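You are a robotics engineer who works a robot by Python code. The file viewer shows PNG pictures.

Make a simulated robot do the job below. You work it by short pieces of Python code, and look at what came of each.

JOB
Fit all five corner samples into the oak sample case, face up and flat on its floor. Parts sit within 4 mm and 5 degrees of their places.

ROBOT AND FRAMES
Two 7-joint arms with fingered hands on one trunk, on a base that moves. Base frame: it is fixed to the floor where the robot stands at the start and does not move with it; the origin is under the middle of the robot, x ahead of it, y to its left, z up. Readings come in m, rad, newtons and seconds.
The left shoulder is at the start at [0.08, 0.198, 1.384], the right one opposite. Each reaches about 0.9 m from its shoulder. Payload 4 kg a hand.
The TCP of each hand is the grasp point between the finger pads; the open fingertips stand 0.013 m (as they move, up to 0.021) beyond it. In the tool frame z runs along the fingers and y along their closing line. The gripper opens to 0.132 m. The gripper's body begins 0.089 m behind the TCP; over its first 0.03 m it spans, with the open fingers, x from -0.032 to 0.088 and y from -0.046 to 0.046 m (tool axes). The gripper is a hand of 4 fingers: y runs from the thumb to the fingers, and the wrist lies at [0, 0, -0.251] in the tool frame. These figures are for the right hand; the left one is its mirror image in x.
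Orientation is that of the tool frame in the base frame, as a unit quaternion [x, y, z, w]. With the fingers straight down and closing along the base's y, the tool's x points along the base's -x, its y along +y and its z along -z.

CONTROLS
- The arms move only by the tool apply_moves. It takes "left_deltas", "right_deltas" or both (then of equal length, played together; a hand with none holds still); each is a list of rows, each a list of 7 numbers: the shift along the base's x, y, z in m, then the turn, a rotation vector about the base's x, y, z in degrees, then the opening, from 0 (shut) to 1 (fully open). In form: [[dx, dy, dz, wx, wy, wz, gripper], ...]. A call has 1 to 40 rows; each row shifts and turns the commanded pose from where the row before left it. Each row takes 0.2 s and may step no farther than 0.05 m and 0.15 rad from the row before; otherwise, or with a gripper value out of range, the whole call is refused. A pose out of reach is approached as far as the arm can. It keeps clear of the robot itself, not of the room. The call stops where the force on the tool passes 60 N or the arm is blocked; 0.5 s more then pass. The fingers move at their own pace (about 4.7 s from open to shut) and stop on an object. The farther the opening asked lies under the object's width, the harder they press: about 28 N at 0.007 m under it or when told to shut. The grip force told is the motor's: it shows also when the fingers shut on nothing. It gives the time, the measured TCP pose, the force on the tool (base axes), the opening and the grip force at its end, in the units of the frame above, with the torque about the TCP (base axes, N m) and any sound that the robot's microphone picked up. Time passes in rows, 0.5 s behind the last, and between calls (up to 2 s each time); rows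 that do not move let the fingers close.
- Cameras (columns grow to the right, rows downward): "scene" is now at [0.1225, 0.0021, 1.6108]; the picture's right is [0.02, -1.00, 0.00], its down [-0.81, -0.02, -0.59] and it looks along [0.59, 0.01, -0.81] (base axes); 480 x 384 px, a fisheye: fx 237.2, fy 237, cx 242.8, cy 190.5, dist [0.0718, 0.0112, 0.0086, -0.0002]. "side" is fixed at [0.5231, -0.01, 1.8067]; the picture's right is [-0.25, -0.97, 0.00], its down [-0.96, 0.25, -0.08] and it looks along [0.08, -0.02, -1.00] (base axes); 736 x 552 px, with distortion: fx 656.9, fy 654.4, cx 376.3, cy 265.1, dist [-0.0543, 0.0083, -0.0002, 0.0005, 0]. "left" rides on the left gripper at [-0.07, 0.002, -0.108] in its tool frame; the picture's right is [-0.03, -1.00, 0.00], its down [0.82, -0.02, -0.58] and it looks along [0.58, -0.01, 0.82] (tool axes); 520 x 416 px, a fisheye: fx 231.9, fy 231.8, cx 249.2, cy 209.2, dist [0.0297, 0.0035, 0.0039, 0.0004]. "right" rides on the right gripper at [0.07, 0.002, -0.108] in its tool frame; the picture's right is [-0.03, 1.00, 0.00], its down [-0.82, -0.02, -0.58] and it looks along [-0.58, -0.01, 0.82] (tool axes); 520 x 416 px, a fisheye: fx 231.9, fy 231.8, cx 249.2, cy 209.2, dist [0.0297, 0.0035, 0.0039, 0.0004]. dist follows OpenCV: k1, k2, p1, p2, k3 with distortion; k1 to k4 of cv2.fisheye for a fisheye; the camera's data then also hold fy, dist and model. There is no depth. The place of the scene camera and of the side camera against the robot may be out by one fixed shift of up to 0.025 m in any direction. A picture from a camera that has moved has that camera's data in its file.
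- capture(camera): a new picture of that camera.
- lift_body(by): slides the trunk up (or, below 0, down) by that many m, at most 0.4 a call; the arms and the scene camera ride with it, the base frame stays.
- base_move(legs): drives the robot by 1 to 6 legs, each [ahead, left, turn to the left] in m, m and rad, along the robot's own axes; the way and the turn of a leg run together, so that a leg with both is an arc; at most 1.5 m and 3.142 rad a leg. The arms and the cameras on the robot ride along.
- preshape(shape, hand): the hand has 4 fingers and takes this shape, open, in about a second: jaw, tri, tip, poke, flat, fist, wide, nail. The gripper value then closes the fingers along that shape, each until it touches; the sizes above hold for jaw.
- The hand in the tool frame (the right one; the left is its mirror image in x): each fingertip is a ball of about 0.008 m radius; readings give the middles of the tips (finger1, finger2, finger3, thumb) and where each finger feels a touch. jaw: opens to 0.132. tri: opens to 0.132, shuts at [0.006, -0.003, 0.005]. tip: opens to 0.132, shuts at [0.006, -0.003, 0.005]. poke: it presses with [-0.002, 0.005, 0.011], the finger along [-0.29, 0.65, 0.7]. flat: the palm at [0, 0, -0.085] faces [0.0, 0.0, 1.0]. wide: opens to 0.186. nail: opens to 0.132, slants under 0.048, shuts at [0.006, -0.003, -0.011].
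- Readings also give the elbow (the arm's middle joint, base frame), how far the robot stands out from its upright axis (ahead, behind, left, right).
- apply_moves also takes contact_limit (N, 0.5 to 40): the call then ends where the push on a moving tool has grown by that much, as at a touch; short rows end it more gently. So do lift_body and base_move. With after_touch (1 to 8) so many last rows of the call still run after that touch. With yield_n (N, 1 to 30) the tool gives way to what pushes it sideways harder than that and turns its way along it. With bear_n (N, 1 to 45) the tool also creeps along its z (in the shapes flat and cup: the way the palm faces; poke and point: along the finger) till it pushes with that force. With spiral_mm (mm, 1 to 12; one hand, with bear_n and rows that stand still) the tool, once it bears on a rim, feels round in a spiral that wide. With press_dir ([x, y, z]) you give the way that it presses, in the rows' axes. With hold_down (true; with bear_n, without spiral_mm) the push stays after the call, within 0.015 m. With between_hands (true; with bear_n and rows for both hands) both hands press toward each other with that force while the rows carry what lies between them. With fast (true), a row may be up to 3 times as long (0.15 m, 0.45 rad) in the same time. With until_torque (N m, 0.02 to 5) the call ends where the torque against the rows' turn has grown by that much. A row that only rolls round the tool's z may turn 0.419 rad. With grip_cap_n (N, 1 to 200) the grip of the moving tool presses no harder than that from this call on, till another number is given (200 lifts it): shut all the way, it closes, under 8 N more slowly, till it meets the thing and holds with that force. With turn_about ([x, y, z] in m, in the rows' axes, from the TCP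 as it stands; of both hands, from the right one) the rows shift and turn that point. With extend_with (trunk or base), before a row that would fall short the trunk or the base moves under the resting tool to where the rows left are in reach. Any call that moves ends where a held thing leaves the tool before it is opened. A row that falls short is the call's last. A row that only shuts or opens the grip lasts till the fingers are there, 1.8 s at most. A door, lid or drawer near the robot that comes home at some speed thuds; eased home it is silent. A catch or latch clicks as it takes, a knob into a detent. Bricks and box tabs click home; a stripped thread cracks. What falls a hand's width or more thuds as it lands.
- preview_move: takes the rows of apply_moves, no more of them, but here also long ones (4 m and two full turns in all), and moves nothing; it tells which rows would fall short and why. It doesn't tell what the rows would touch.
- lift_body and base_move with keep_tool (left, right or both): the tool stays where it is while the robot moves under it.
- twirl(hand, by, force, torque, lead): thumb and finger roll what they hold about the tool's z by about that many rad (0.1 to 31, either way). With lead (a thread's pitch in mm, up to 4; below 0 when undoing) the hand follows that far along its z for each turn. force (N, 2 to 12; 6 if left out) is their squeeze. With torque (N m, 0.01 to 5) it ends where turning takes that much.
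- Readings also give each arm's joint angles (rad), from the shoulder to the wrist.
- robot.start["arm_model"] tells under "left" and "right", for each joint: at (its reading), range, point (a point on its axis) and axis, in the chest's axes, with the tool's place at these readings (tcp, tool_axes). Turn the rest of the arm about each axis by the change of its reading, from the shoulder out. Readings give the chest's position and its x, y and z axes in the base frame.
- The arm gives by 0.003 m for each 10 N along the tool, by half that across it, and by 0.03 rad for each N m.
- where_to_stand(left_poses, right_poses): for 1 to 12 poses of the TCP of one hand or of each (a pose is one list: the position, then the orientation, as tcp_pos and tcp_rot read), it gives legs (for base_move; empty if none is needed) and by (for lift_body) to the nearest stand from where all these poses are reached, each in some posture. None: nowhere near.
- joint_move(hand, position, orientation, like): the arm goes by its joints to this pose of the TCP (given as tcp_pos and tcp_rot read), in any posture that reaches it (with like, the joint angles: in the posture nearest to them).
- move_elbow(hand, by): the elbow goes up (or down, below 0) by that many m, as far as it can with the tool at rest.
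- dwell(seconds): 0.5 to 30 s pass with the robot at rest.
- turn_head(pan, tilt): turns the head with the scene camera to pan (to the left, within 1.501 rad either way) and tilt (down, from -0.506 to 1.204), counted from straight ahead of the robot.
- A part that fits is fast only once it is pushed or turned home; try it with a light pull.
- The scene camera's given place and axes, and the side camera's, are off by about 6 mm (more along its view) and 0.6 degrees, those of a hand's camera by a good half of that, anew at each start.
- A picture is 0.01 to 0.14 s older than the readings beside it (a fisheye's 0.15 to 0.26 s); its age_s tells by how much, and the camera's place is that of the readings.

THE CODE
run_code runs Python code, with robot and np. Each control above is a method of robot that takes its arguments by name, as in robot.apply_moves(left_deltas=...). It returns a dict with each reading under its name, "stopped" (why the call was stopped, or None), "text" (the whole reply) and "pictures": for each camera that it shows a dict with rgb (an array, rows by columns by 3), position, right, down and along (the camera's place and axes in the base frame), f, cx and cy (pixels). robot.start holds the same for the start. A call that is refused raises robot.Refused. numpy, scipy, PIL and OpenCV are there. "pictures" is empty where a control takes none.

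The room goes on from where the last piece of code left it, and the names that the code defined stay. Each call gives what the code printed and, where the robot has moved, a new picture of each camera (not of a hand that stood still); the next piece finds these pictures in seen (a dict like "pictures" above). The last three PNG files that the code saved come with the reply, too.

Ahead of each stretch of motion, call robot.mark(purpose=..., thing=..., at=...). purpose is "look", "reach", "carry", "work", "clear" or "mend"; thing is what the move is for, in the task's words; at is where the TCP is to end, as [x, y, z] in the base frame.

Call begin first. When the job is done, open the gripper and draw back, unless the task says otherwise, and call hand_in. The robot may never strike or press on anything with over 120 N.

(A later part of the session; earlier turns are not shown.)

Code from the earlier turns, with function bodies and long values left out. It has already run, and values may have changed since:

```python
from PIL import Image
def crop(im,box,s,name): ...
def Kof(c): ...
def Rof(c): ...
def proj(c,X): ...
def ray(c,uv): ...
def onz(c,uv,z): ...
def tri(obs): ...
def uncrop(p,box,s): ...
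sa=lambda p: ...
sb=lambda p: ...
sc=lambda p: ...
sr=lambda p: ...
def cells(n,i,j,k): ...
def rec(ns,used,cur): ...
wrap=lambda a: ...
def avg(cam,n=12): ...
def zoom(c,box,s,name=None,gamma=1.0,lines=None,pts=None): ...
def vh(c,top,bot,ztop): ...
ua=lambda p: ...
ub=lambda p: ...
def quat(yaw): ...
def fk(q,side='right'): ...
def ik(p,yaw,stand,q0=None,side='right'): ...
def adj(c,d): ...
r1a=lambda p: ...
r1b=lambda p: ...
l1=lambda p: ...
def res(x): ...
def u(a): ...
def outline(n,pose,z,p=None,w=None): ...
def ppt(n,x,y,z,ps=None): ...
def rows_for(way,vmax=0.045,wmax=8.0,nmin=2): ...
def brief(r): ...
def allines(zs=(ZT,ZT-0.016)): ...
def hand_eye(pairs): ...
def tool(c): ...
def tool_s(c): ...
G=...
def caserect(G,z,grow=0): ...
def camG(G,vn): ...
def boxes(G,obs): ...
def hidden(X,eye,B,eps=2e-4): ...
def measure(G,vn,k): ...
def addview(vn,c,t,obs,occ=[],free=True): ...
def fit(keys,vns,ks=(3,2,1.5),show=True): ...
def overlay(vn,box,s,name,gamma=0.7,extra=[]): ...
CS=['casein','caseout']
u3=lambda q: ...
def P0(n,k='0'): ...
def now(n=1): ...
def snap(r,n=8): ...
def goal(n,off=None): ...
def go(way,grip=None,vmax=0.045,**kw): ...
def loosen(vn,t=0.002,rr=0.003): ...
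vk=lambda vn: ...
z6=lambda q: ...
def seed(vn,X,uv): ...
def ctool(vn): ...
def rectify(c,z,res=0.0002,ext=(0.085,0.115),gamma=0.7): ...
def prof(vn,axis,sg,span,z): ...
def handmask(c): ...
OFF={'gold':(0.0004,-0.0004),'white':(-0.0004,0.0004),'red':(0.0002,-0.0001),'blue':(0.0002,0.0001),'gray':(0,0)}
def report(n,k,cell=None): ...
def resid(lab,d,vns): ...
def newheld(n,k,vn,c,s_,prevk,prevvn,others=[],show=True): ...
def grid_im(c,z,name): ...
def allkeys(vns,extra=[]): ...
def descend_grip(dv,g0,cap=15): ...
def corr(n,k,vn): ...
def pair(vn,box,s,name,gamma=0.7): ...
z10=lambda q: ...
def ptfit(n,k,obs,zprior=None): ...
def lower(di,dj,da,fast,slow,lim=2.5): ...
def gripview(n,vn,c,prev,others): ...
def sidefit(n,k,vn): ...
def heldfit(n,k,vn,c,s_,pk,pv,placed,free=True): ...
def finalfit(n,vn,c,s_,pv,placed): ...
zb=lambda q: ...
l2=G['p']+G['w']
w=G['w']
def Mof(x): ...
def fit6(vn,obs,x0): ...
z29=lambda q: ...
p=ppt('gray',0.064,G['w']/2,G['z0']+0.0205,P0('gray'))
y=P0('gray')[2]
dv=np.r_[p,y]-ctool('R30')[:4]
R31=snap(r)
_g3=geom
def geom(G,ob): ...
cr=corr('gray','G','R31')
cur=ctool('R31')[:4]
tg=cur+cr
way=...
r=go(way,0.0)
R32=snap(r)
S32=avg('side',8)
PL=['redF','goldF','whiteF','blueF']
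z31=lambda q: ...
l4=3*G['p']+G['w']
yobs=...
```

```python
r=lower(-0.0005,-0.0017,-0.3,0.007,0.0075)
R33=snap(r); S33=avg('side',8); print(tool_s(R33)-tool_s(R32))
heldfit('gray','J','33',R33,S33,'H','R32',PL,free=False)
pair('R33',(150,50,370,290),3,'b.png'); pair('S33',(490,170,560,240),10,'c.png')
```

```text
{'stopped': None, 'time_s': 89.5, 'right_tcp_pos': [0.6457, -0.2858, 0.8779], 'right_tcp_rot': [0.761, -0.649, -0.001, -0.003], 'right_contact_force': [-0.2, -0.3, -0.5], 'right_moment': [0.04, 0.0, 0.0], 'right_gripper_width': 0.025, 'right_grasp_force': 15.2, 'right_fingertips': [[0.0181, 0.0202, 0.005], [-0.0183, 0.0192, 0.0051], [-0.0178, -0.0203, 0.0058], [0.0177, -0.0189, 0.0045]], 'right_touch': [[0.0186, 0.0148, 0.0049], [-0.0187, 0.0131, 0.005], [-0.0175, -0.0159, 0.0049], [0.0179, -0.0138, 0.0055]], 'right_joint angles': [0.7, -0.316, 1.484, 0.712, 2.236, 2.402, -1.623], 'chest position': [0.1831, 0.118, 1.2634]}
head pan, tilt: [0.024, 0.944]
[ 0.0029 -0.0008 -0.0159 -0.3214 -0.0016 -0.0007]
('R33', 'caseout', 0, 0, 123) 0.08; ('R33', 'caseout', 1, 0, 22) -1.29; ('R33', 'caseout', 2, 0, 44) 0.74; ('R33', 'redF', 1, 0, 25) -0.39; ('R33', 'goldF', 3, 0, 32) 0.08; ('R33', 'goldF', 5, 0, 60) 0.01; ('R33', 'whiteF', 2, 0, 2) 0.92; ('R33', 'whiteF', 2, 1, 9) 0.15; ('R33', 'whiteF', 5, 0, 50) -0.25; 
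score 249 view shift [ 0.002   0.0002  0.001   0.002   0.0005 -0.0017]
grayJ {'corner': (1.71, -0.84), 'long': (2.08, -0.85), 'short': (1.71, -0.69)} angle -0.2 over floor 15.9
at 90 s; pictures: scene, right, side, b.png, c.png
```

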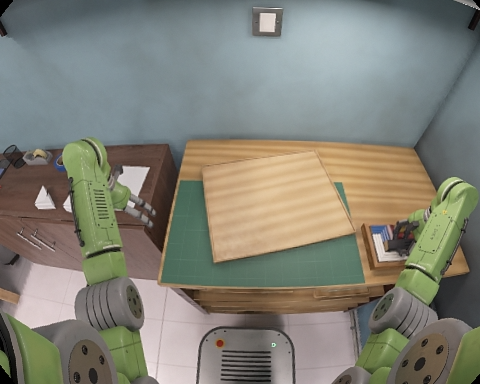

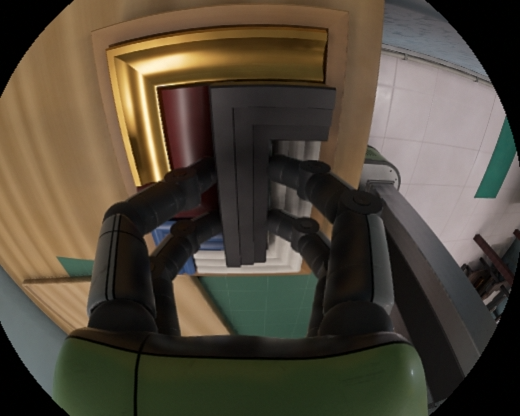

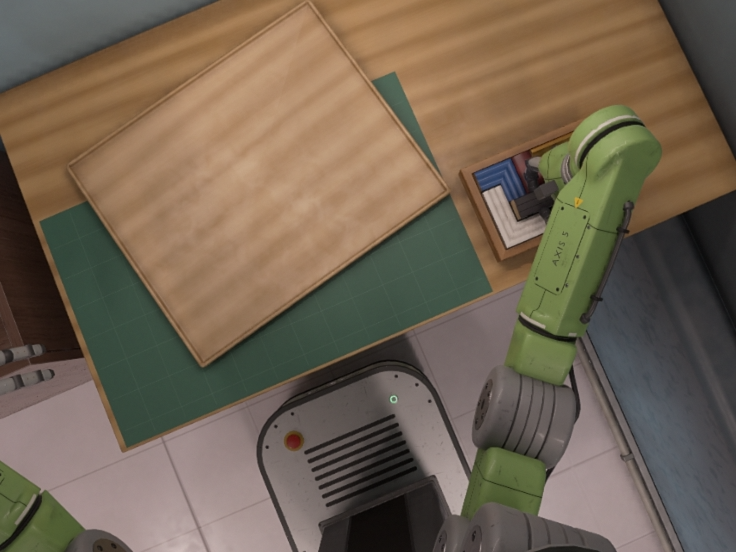

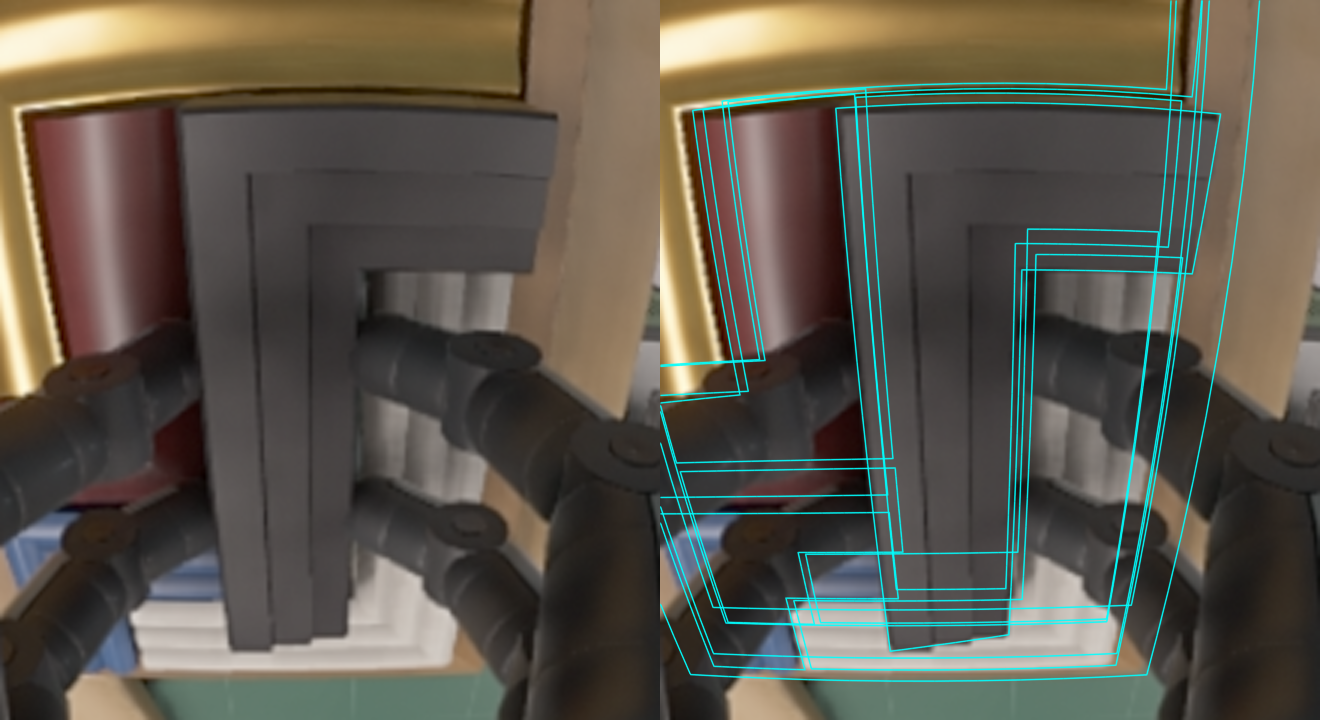

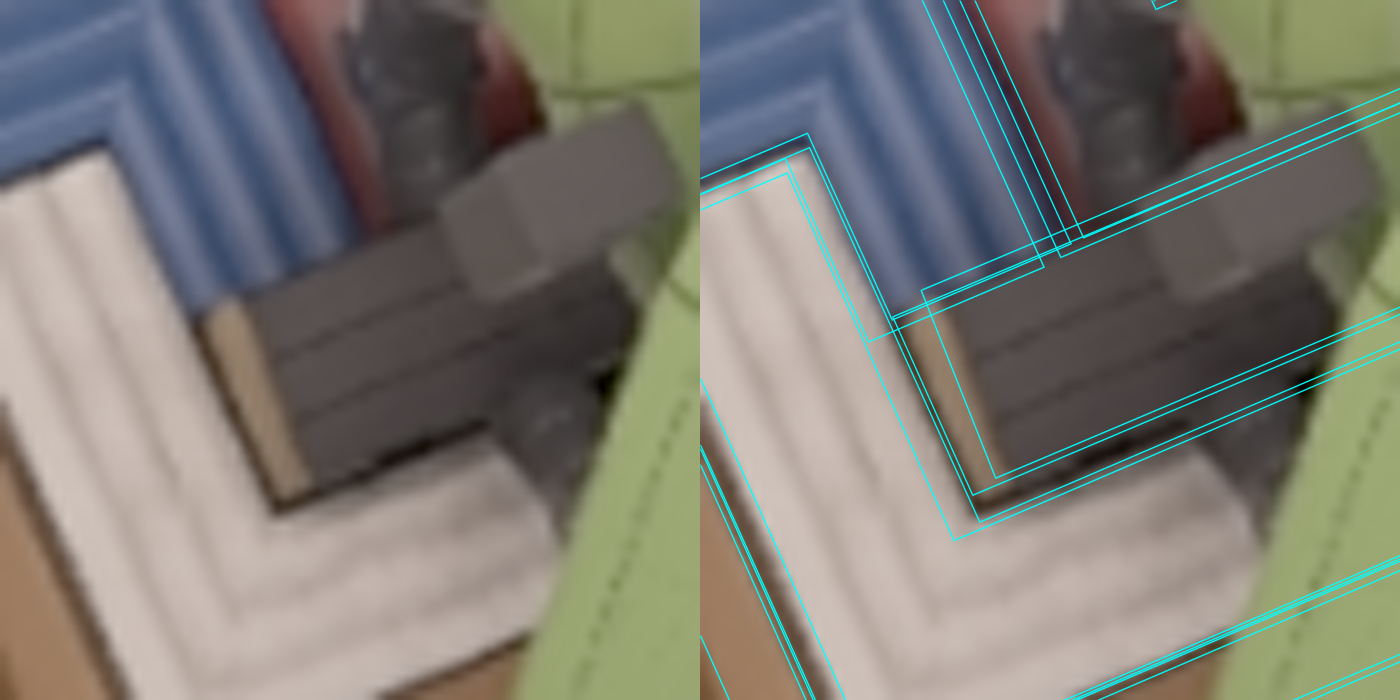

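```python
dd=-0.0012*u(G['ca'])+0.0005*u(G['ca']+90)
r=robot.apply_moves(right_deltas=[[float(dd[0]),float(dd[1]),-0.0003,0,0,0.1,0]]+[[0,0,-0.001,0,0,0,0]]*3,contact_limit=3); brief(r)
R34=snap(r); S34=avg('side',8); print(tool_s(R34)-tool_s(R33))
heldfit('gray','K','34',R34,S34,'H','R32',PL,free=False)
Image.fromarray(np.hstack([zoom(R33,(190,65,350,285),5,None,0.55),zoom(R34,(190,65,350,285),5,None,0.55)])).save('a.png')
Image.fromarray(np.hstack([zoom(S33,(490,170,560,240),10,None,0.7),zoom(S34,(490,170,560,240),10,None,0.7)])).save('b.png')
```

```text
{'stopped': "stopped in row 4 (right hand): the force on the tool changed by as much as was asked; the commanded pose now lies on the row's line, as far along as the tool got", 'time_s': 90.9, 'right_tcp_pos': [0.6431, -0.2858, 0.878], 'right_tcp_rot': [0.761, -0.649, -0.002, -0.002], 'right_contact_force': [0.6, 0.0, -1.1], 'right_moment': [0.02, 0.02, 0.05], 'right_gripper_width': 0.025, 'right_grasp_force': 15.1, 'right_fingertips': [[0.0181, 0.0202, 0.005], [-0.0183, 0.0192, 0.0051], [-0.0178, -0.0203, 0.0058], [0.0177, -0.0189, 0.0045]], 'right_touch': [[0.0181, 0.0161, 0.0052], [-0.018, 0.0144, 0.0045], [-0.0185, -0.0149, 0.0051], [0.0183, -0.0143, 0.0049]], 'right_joint angles': [0.7, -0.325, 1.487, 0.717, 2.236, 2.402, -1.623], 'chest position': [0.1831, 0.118, 1.2634]}
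stopped in row 4 (right hand): the force on the tool changed by as much as was asked; the commanded pose now lies on the row's line, as far along as the tool got
[-0.0008 -0.0005  0.0005 -0.1295 -0.0014 -0.0018]
('R34', 'casein', 3, 0, 14) 0.11; ('R34', 'caseout', 0, 0, 85) -0.13; ('R34', 'caseout', 1, 0, 52) 0.07; ('R34', 'caseout', 2, 0, 54) 0.11; ('R34', 'redF', 2, 0, 32) 0.12; ('R34', 'goldF', 2, 0, 53) 0.23; ('R34', 'goldF', 3, 0, 33) -0.82; ('R34', 'whiteF', 5, 0, 48) -0.25; 
score 260 view shift [-0.0018  0.0012  0.0017  0.225   0.0018  0.0062]
grayK {'corner': (-2.72, 0.46), 'long': (-2.51, 0.46), 'short': (-2.72, 0.55)} angle -0.11 over floor 16.8
at 91 s; pictures: scene, side, a.png, b.png
```

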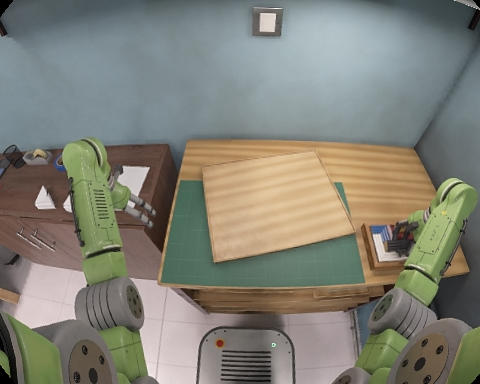

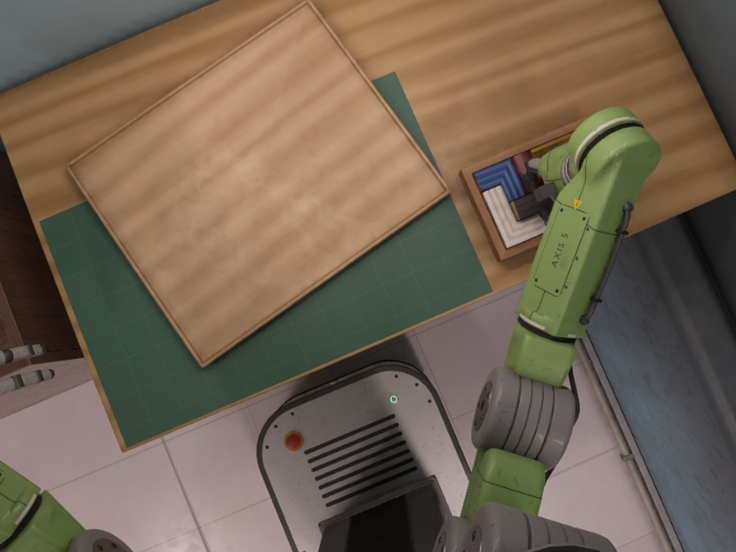

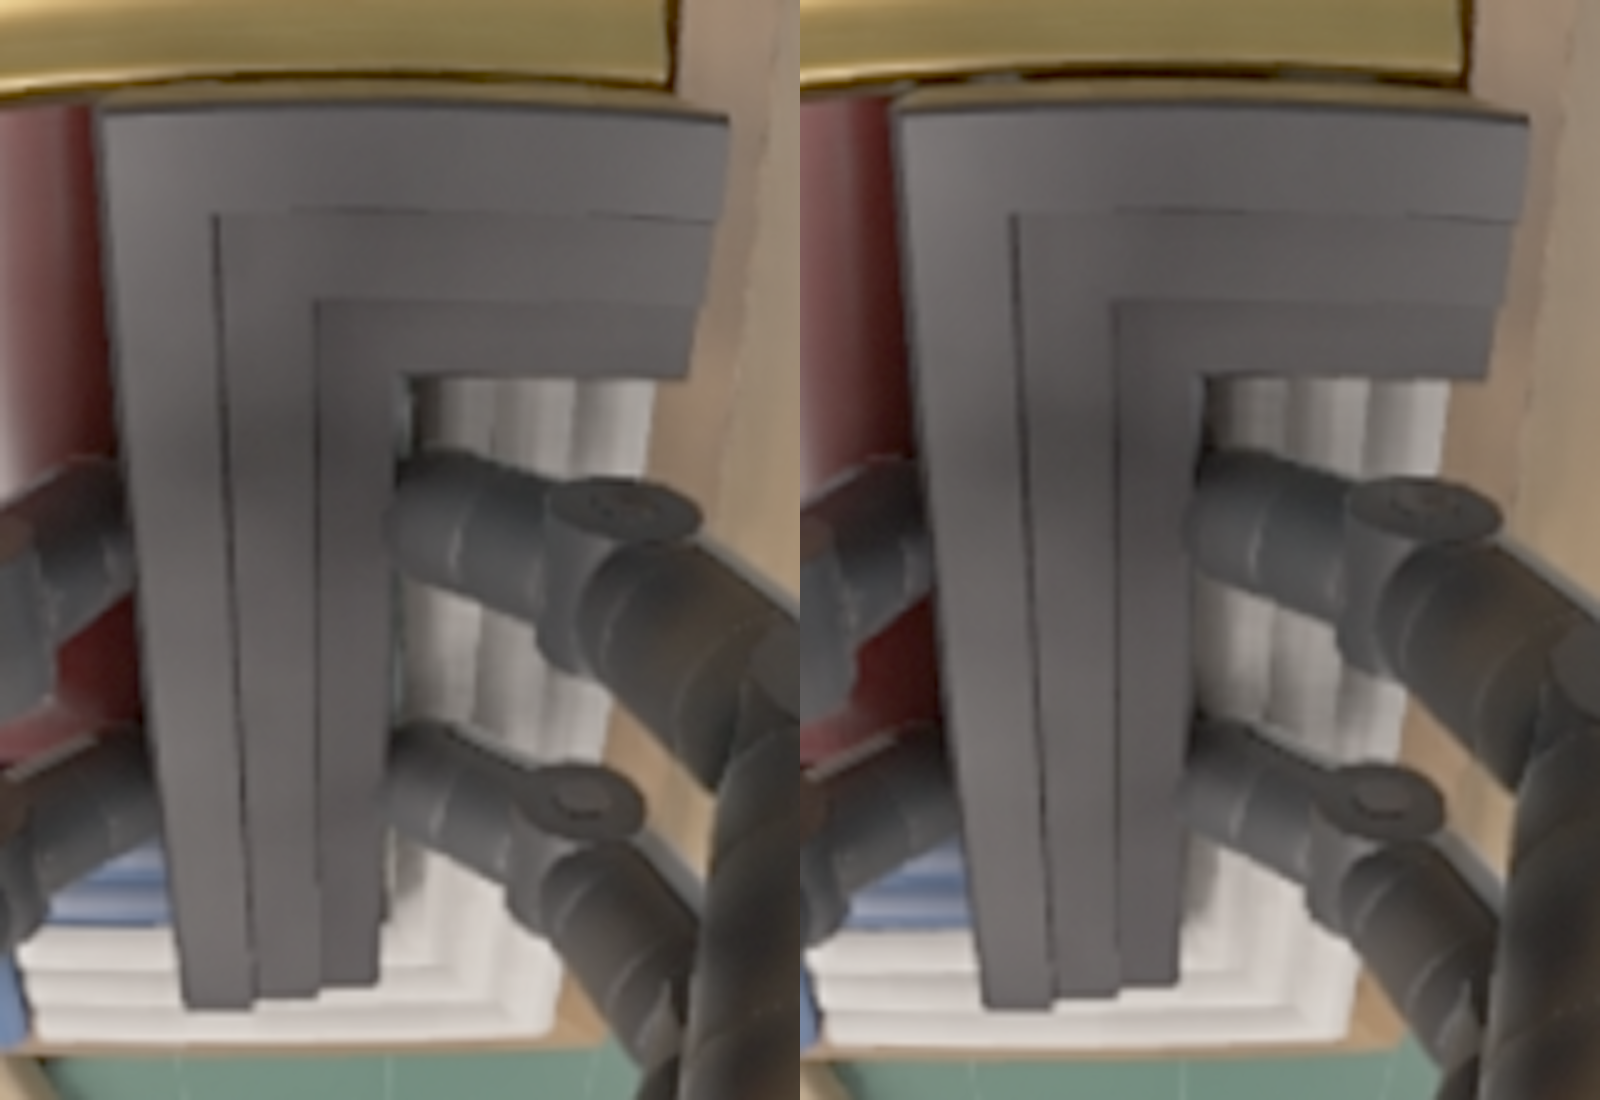

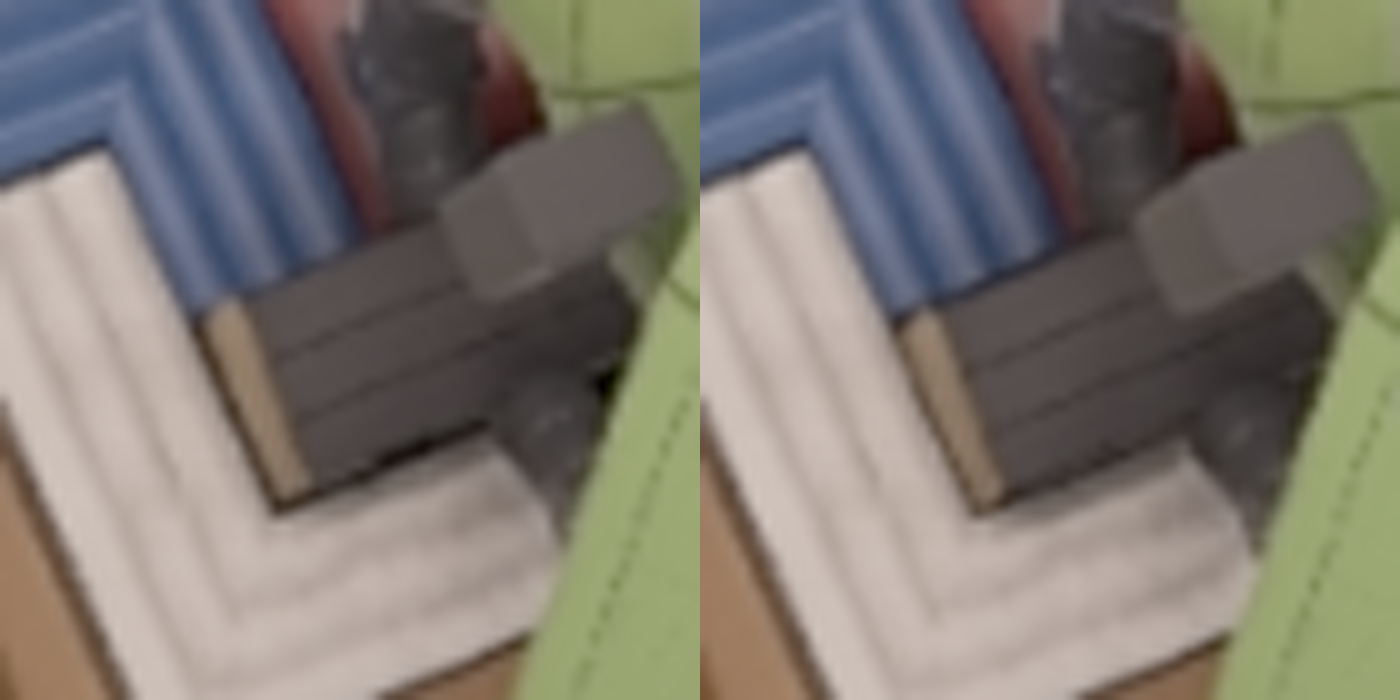

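```python
overlay('R34',(70,0,370,290),5,'a.png'); zoom(R34,(70,0,370,290),5,'b.png',0.6)
```

```text
at 91 s; pictures: a.png, b.png
```

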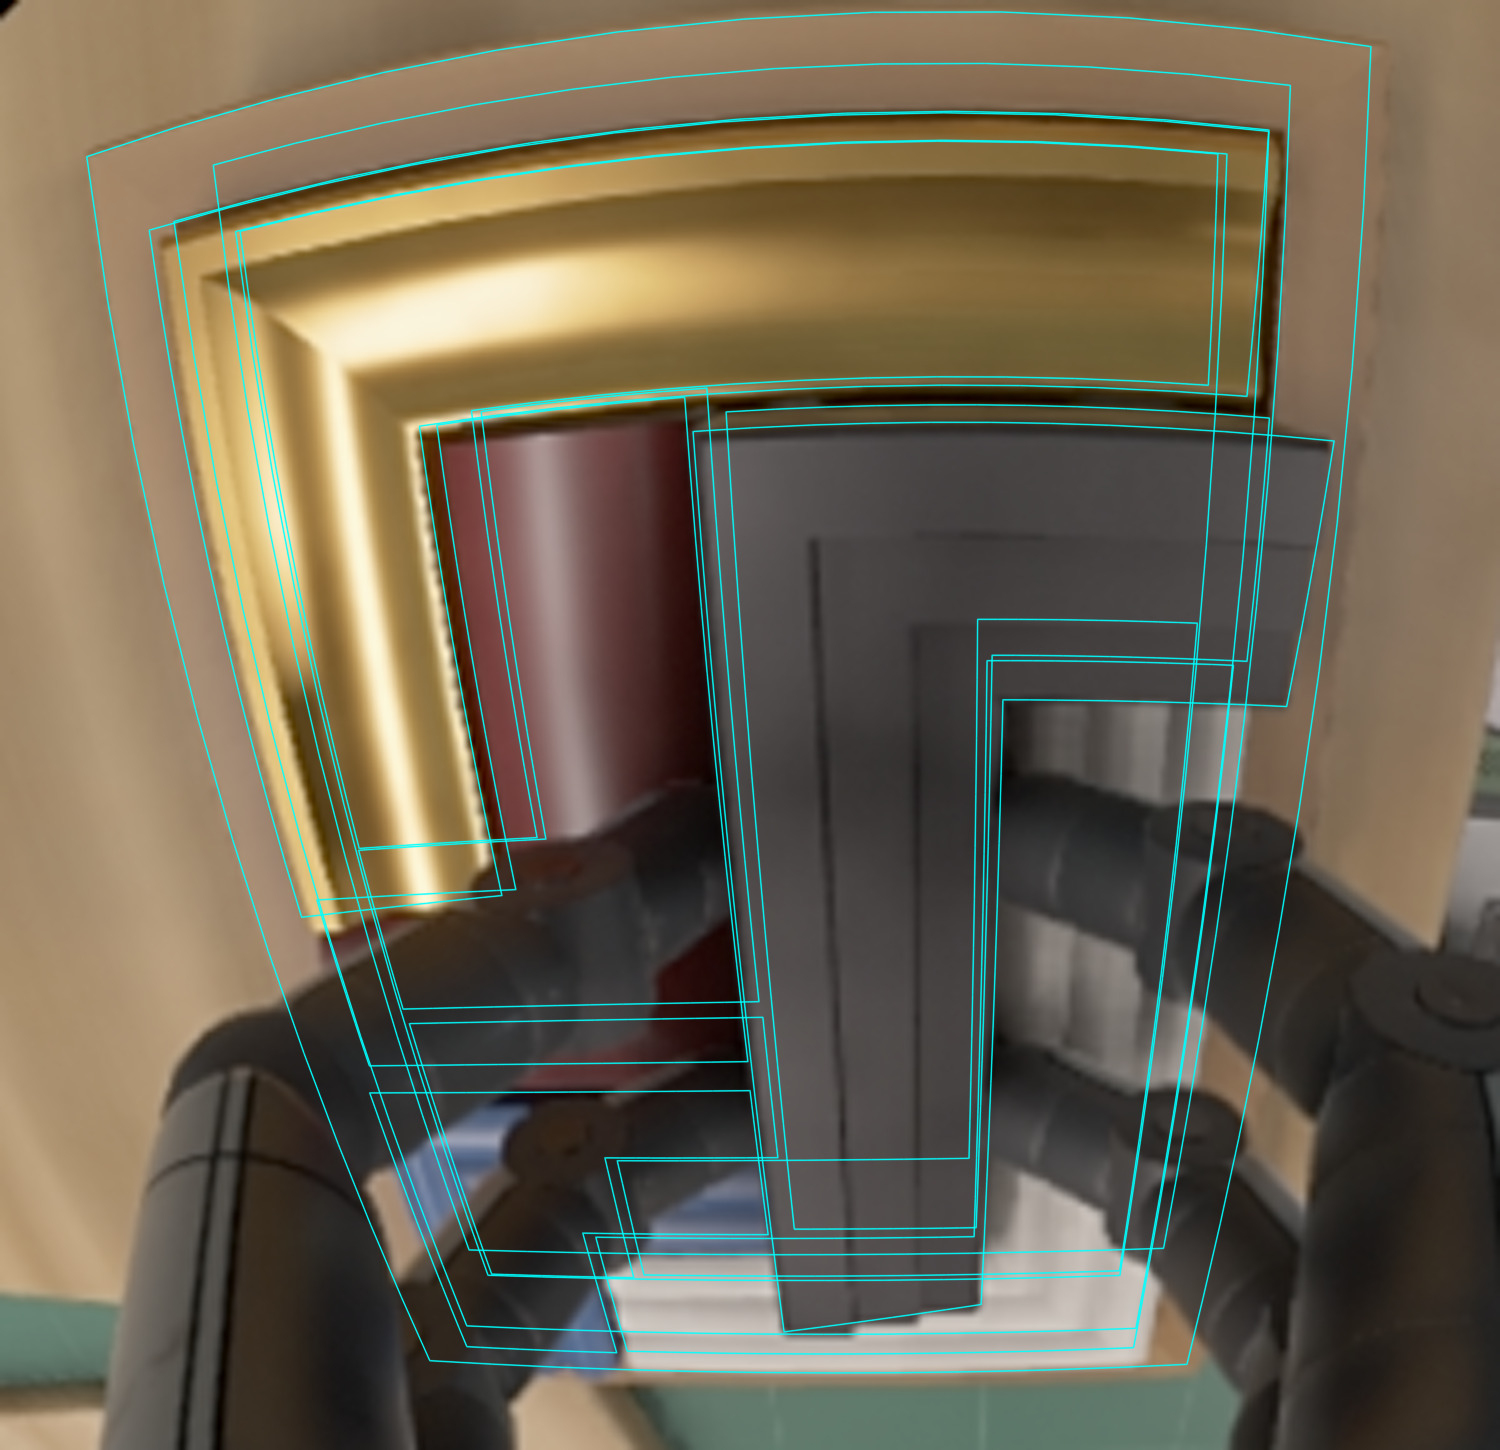

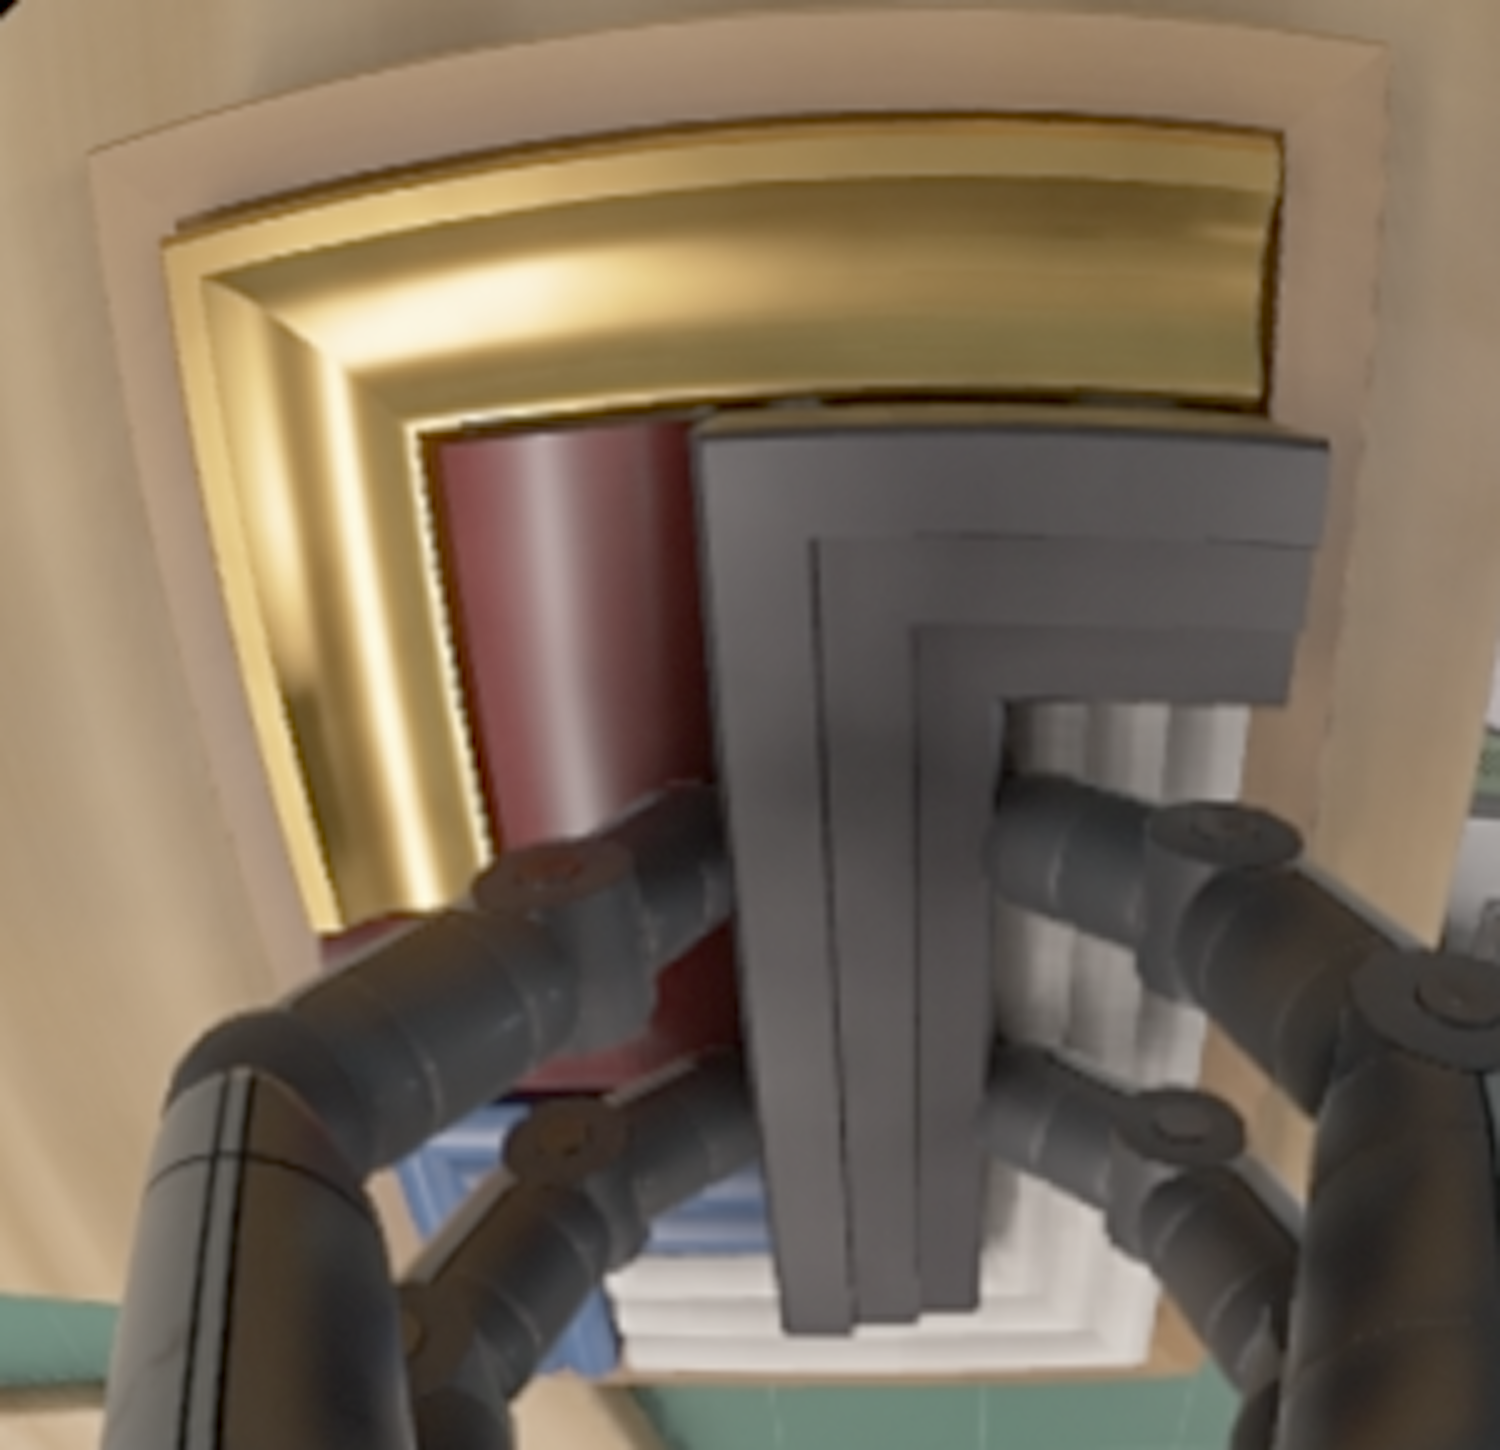

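```python
robot.mark(purpose="clear",thing="gray corner sample",at=(tool_s(R34)[:3]+[0,0,0.04]).tolist())
r=robot.apply_moves(right_deltas=[[0,0,0,0,0,0,0.29]]); print(r['text'])
R35=snap(r); S35=avg('side',8)
zoom(R35,(70,0,370,290),4,'a.png',0.6); zoom(S35,(455,130,585,270),6,'b.png',0.7)
```

```text
time_s: 92.0
left_tcp_pos: [0.5788, 0.5364, 0.923]
left_tcp_rot: [-0.073, 0.997, 0.0, 0.0]
left_contact_force: [0.3, -0.2, -0.1]
left_mean force: [-0.21, 0.08, 0.03]
left_moment: [0.06, 0.01, -0.02]
left_gripper_width: 0.1317
left_grasp_force: 0.1
left_shape: jaw
left_fingertips: [[-0.0179, 0.0734, 0.0045], [0.0177, 0.0746, 0.0057], [0.0184, -0.0735, 0.0055], [-0.0181, -0.0745, 0.0053]]
left_joint angles: [0.403, -0.368, 1.632, 0.705, 2.091, 2.583, -3.025]
left_elbow: [0.324, 0.3817, 1.0895]
right_tcp_pos: [0.6452, -0.2853, 0.8778]
right_tcp_rot: [0.761, -0.649, -0.001, -0.002]
right_contact_force: [1.6, 0.7, 1.8]
right_mean force: [0.72, -0.29, 0.59]
right_moment: [0.01, 0.06, 0.0]
right_gripper_width: 0.0398
right_grasp_force: 0.1
right_shape: jaw
right_fingertips: [[0.018, 0.0285, 0.0049], [-0.018, 0.0279, 0.005], [-0.0189, -0.0267, 0.005], [0.0179, -0.0269, 0.0042]]
right_touch: [[0.0189, 0.0288, 0.0144], [-0.0174, 0.0277, 0.0132], -, -]
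right_joint angles: [0.7, -0.323, 1.489, 0.717, 2.234, 2.403, -1.625]
right_elbow: [0.3858, -0.1263, 1.0693]
right joints allow a turn about the tool's z of: [4.887, -1.396]
trunk travel left (down, up): [-0.673, 0.167]
robot x, y, heading: [0.1807, 0.1225, 0.144]
stands out: [0.55, 0.275, 0.44, 0.56]
chest position: [0.183, 0.1182, 1.2635]
chest axes: [[0.9896, 0.1436, -0.0017], [-0.1436, 0.9896, 0.0001], [0.0017, 0.0001, 1.0]]
head pan, tilt: [0.024, 0.944]
at 92 s; pictures: scene, right, side, a.png, b.png
```

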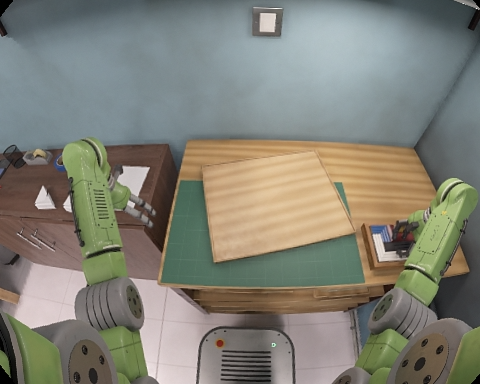

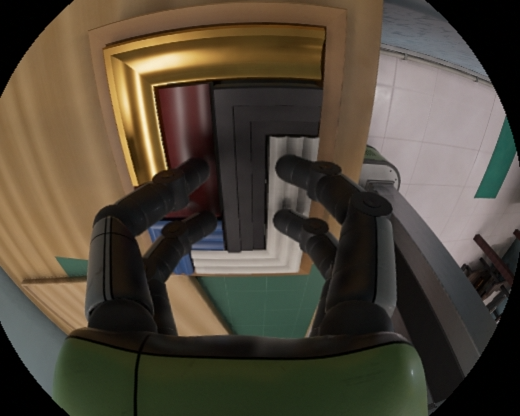

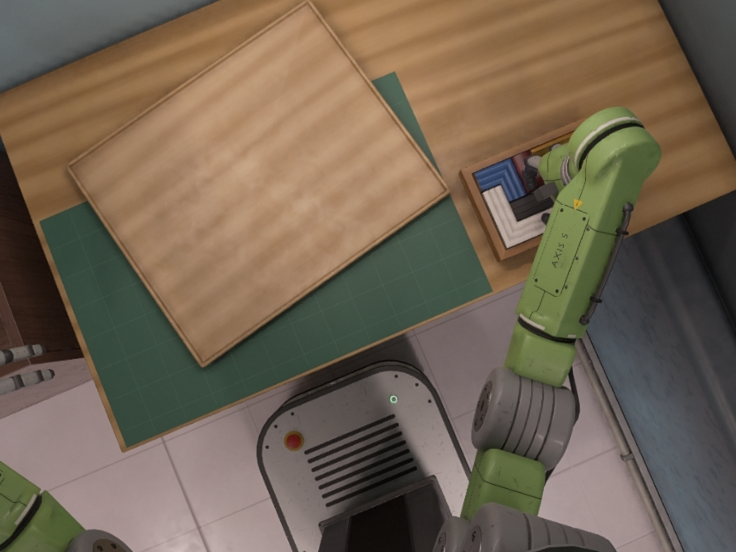

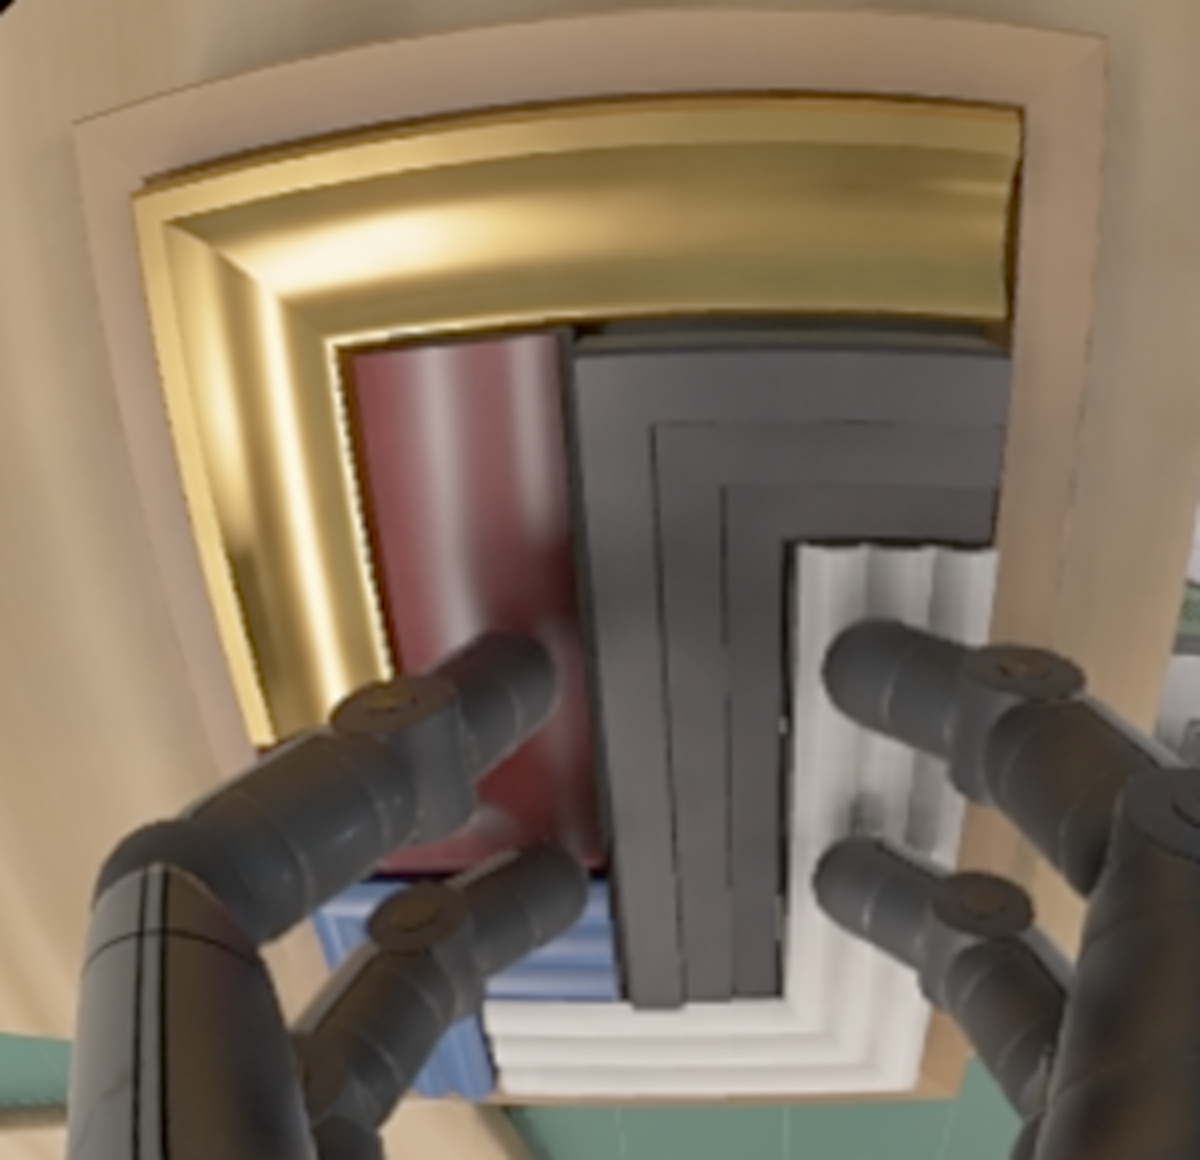

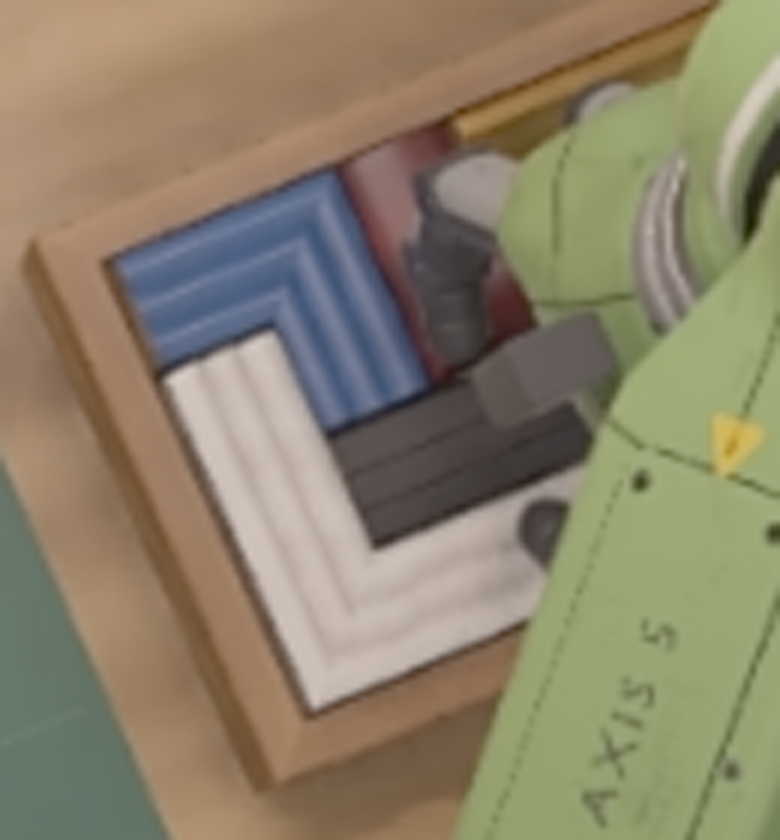

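```python
z35=lambda q:uncrop(q,(70,0),4)
addview('R35',R35,'right',CS+PL); loosen('R35',0.002)
To=caserect(G,G['zr'],G['ct']); Ti=caserect(G,G['zr'])
seed('R35',np.array([To[0],To[1],To[3],Ti[0],Ti[1]]),np.array([z35(q) for q in[(1106,37),(74,122),(955,1099),(1026,104),(144,178)]]))
gl=goal('gray',(0,0))
xg=fit6('R35',[((0,0,0.0213),z35((571,352))),((0,l2,0.0213),z35((1013,351))),((w,l2,0.0162),z35((991,542))),((w,w,0.0162),z35((786,540))),((l4,0,0.0216),z35((631,1009))),((l4,w,0.0165),z35((777,995)))],np.r_[gl[0],gl[1],G['zf'],gl[2],0,0])
rg=outline('gray',[0,0,0],0,G['p'],G['w']); hz=(xg[:3]+rg@Mof(xg).T)[:,2]-G['zf']; print(xg,gl,hz)
G['grayF_x'],G['grayF_y'],G['grayF_a']=xg[0],xg[1],xg[3]; report('gray','F')
if np.abs(hz).max()<0.0025:
    cur=ctool('R35')[:4]; end=[0.66,-0.07,0.99,cur[3],1.0]
    robot.mark(purpose="clear",thing="gray corner sample",at=end[:3])
    r=go([[*cur,0.29],[cur[0],cur[1],0.915,cur[3],0.4],[0.65,-0.2,0.975,cur[3],1.0],end],vmax=0.022)
    R36=snap(r); S36=avg('side',10); C36=avg('scene',8)
    addview('S36',S36,'side',CS+PL+['grayF']); grid_im(camG(G,'S36'),G['zf']+0.019,'c.png')
    zoom(R36,(130,0,370,140),6,'a.png',0.7)
```

```text
res [-0.2 -0.4  0.1  0.5 -0.4  0.4  0.  -0.5  0.1  0.2  0.4 -0.1] sd [0.0004 0.0003 0.0011 0.1586 0.4562 1.2386]
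[ 0.6663 -0.3424  0.8392 98.914  -0.9992  2.8497] [np.float64(0.6678425262827791), np.float64(-0.3456070487292219), np.float64(98.75513782097744)] [-0.0038 -0.0017 -0.0003 -0.0019 -0.0004 -0.0009 -0.0038]
grayF {'corner': (-1.1, 3.36), 'long': (-1.39, 3.36), 'short': (-1.1, 3.23)} angle 0.16 over floor 0.0
at 92 s; pictures: none, as the robot has not moved
```

```python
cur=np.r_[0.644,-0.2855,0.878,99.1]; end=[0.66,-0.07,0.97,cur[3],1.0]
robot.mark(purpose="clear",thing="gray corner sample",at=end[:3])
r=go([[*cur,0.29],[cur[0],cur[1],0.915,cur[3],0.5],[0.65,-0.2,0.96,cur[3],1.0],end],vmax=0.02)
R36=snap(r); S36=avg('side',10); C36=avg('scene',8)
G['grayF_x'],G['grayF_y'],G['grayF_a']=goal('gray',(0,0))
addview('S36',S36,'side',CS+PL+['grayF']); grid_im(camG(G,'S36'),G['zf']+0.019,'c.png')
zoom(R36,(150,0,350,110),7,'a.png',0.7); zoom(C36,(350,205,450,285),10,'b.png',0.8)
```

```text
Traceback (most recent call last):
  File "code63", line 4, in <module>
    r=go([[*cur,0.29],[cur[0],cur[1],0.915,cur[3],0.5],[0.65,-0.2,0.96,cur[3],1.0],end],vmax=0.02)
  File "code21", line 13, in go
    if 'short' in t: raise RuntimeError(t)
                     ^^^^^^^^^^^^^^^^^^^^^
RuntimeError: right hand would fall short: row 8, 9, 10, 11, 13, 15 (row 8: joint 3, 6 at its end (1 is at the shoulder); short by 0.007 m and 0.0 rad; the last pose is in reach with the trunk moved by 0.05 m; with extend_with the robot looks for a place from which the rows are in reach)
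right fingertips at the last pose, as now bent (base frame): [[0.635, -0.093, 0.964], [0.629, -0.057, 0.964], [0.683, -0.048, 0.964], [0.689, -0.084, 0.964]]
at 92 s; pictures: scene, side
```

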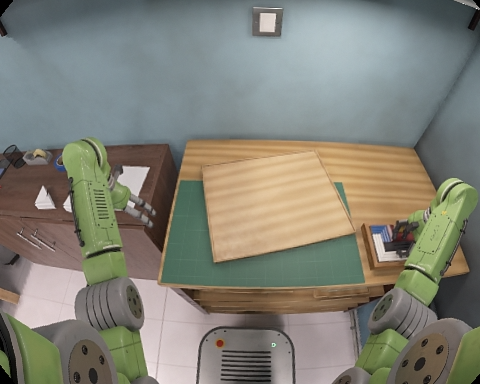

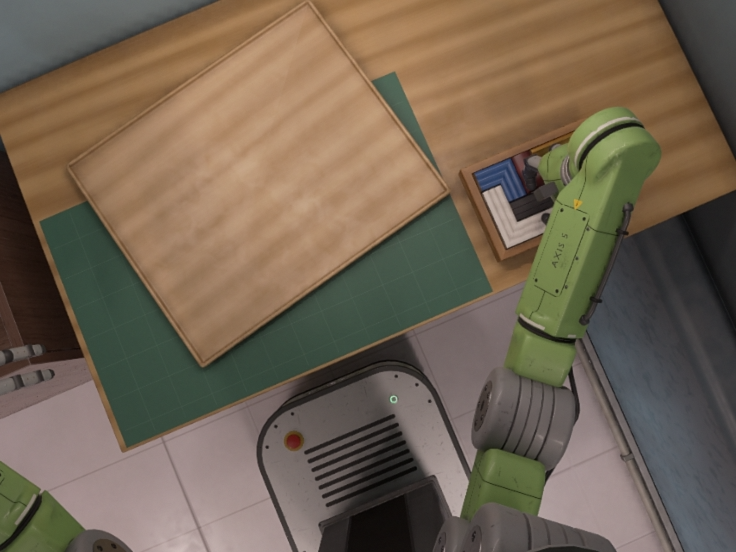

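```python
end=[0.71,-0.04,0.945,cur[3],1.0]
robot.mark(purpose="clear",thing="gray corner sample",at=end[:3])
r=go([[*cur,0.29],[cur[0],cur[1],0.912,cur[3],0.5],[0.685,-0.18,0.94,cur[3],1.0],end],vmax=0.02)
R36=snap(r); S36=avg('side',10); C36=avg('scene',8)
G['grayF_x'],G['grayF_y'],G['grayF_a']=goal('gray',(0,0))
addview('S36',S36,'side',CS+PL+['grayF']); grid_im(camG(G,'S36'),G['zf']+0.019,'c.png')
zoom(R36,(200,0,420,110),6,'a.png',0.7); zoom(C36,(350,205,450,285),10,'b.png',0.8)
```

```text
20 rows
{'stopped': None, 'time_s': 97.0, 'right_tcp_pos': [0.7105, -0.0403, 0.943], 'right_tcp_rot': [0.761, -0.649, -0.001, -0.002], 'right_contact_force': [0.8, -0.1, 0.5], 'right_moment': [0.01, 0.02, 0.01], 'right_gripper_width': 0.1314, 'right_grasp_force': 0.1, 'right_fingertips': [[0.0177, 0.0747, 0.0055], [-0.0174, 0.0739, 0.0054], [-0.0174, -0.0739, 0.0048], [0.0176, -0.0738, 0.0047]], 'right_joint angles': [0.086, -0.229, 1.517, 0.761, 1.906, 2.801, -1.337], 'chest position': [0.1826, 0.119, 1.2637]}
head pan, tilt: [0.024, 0.944]
at 97 s; pictures: scene, right, side, c.png, a.png, b.png
```

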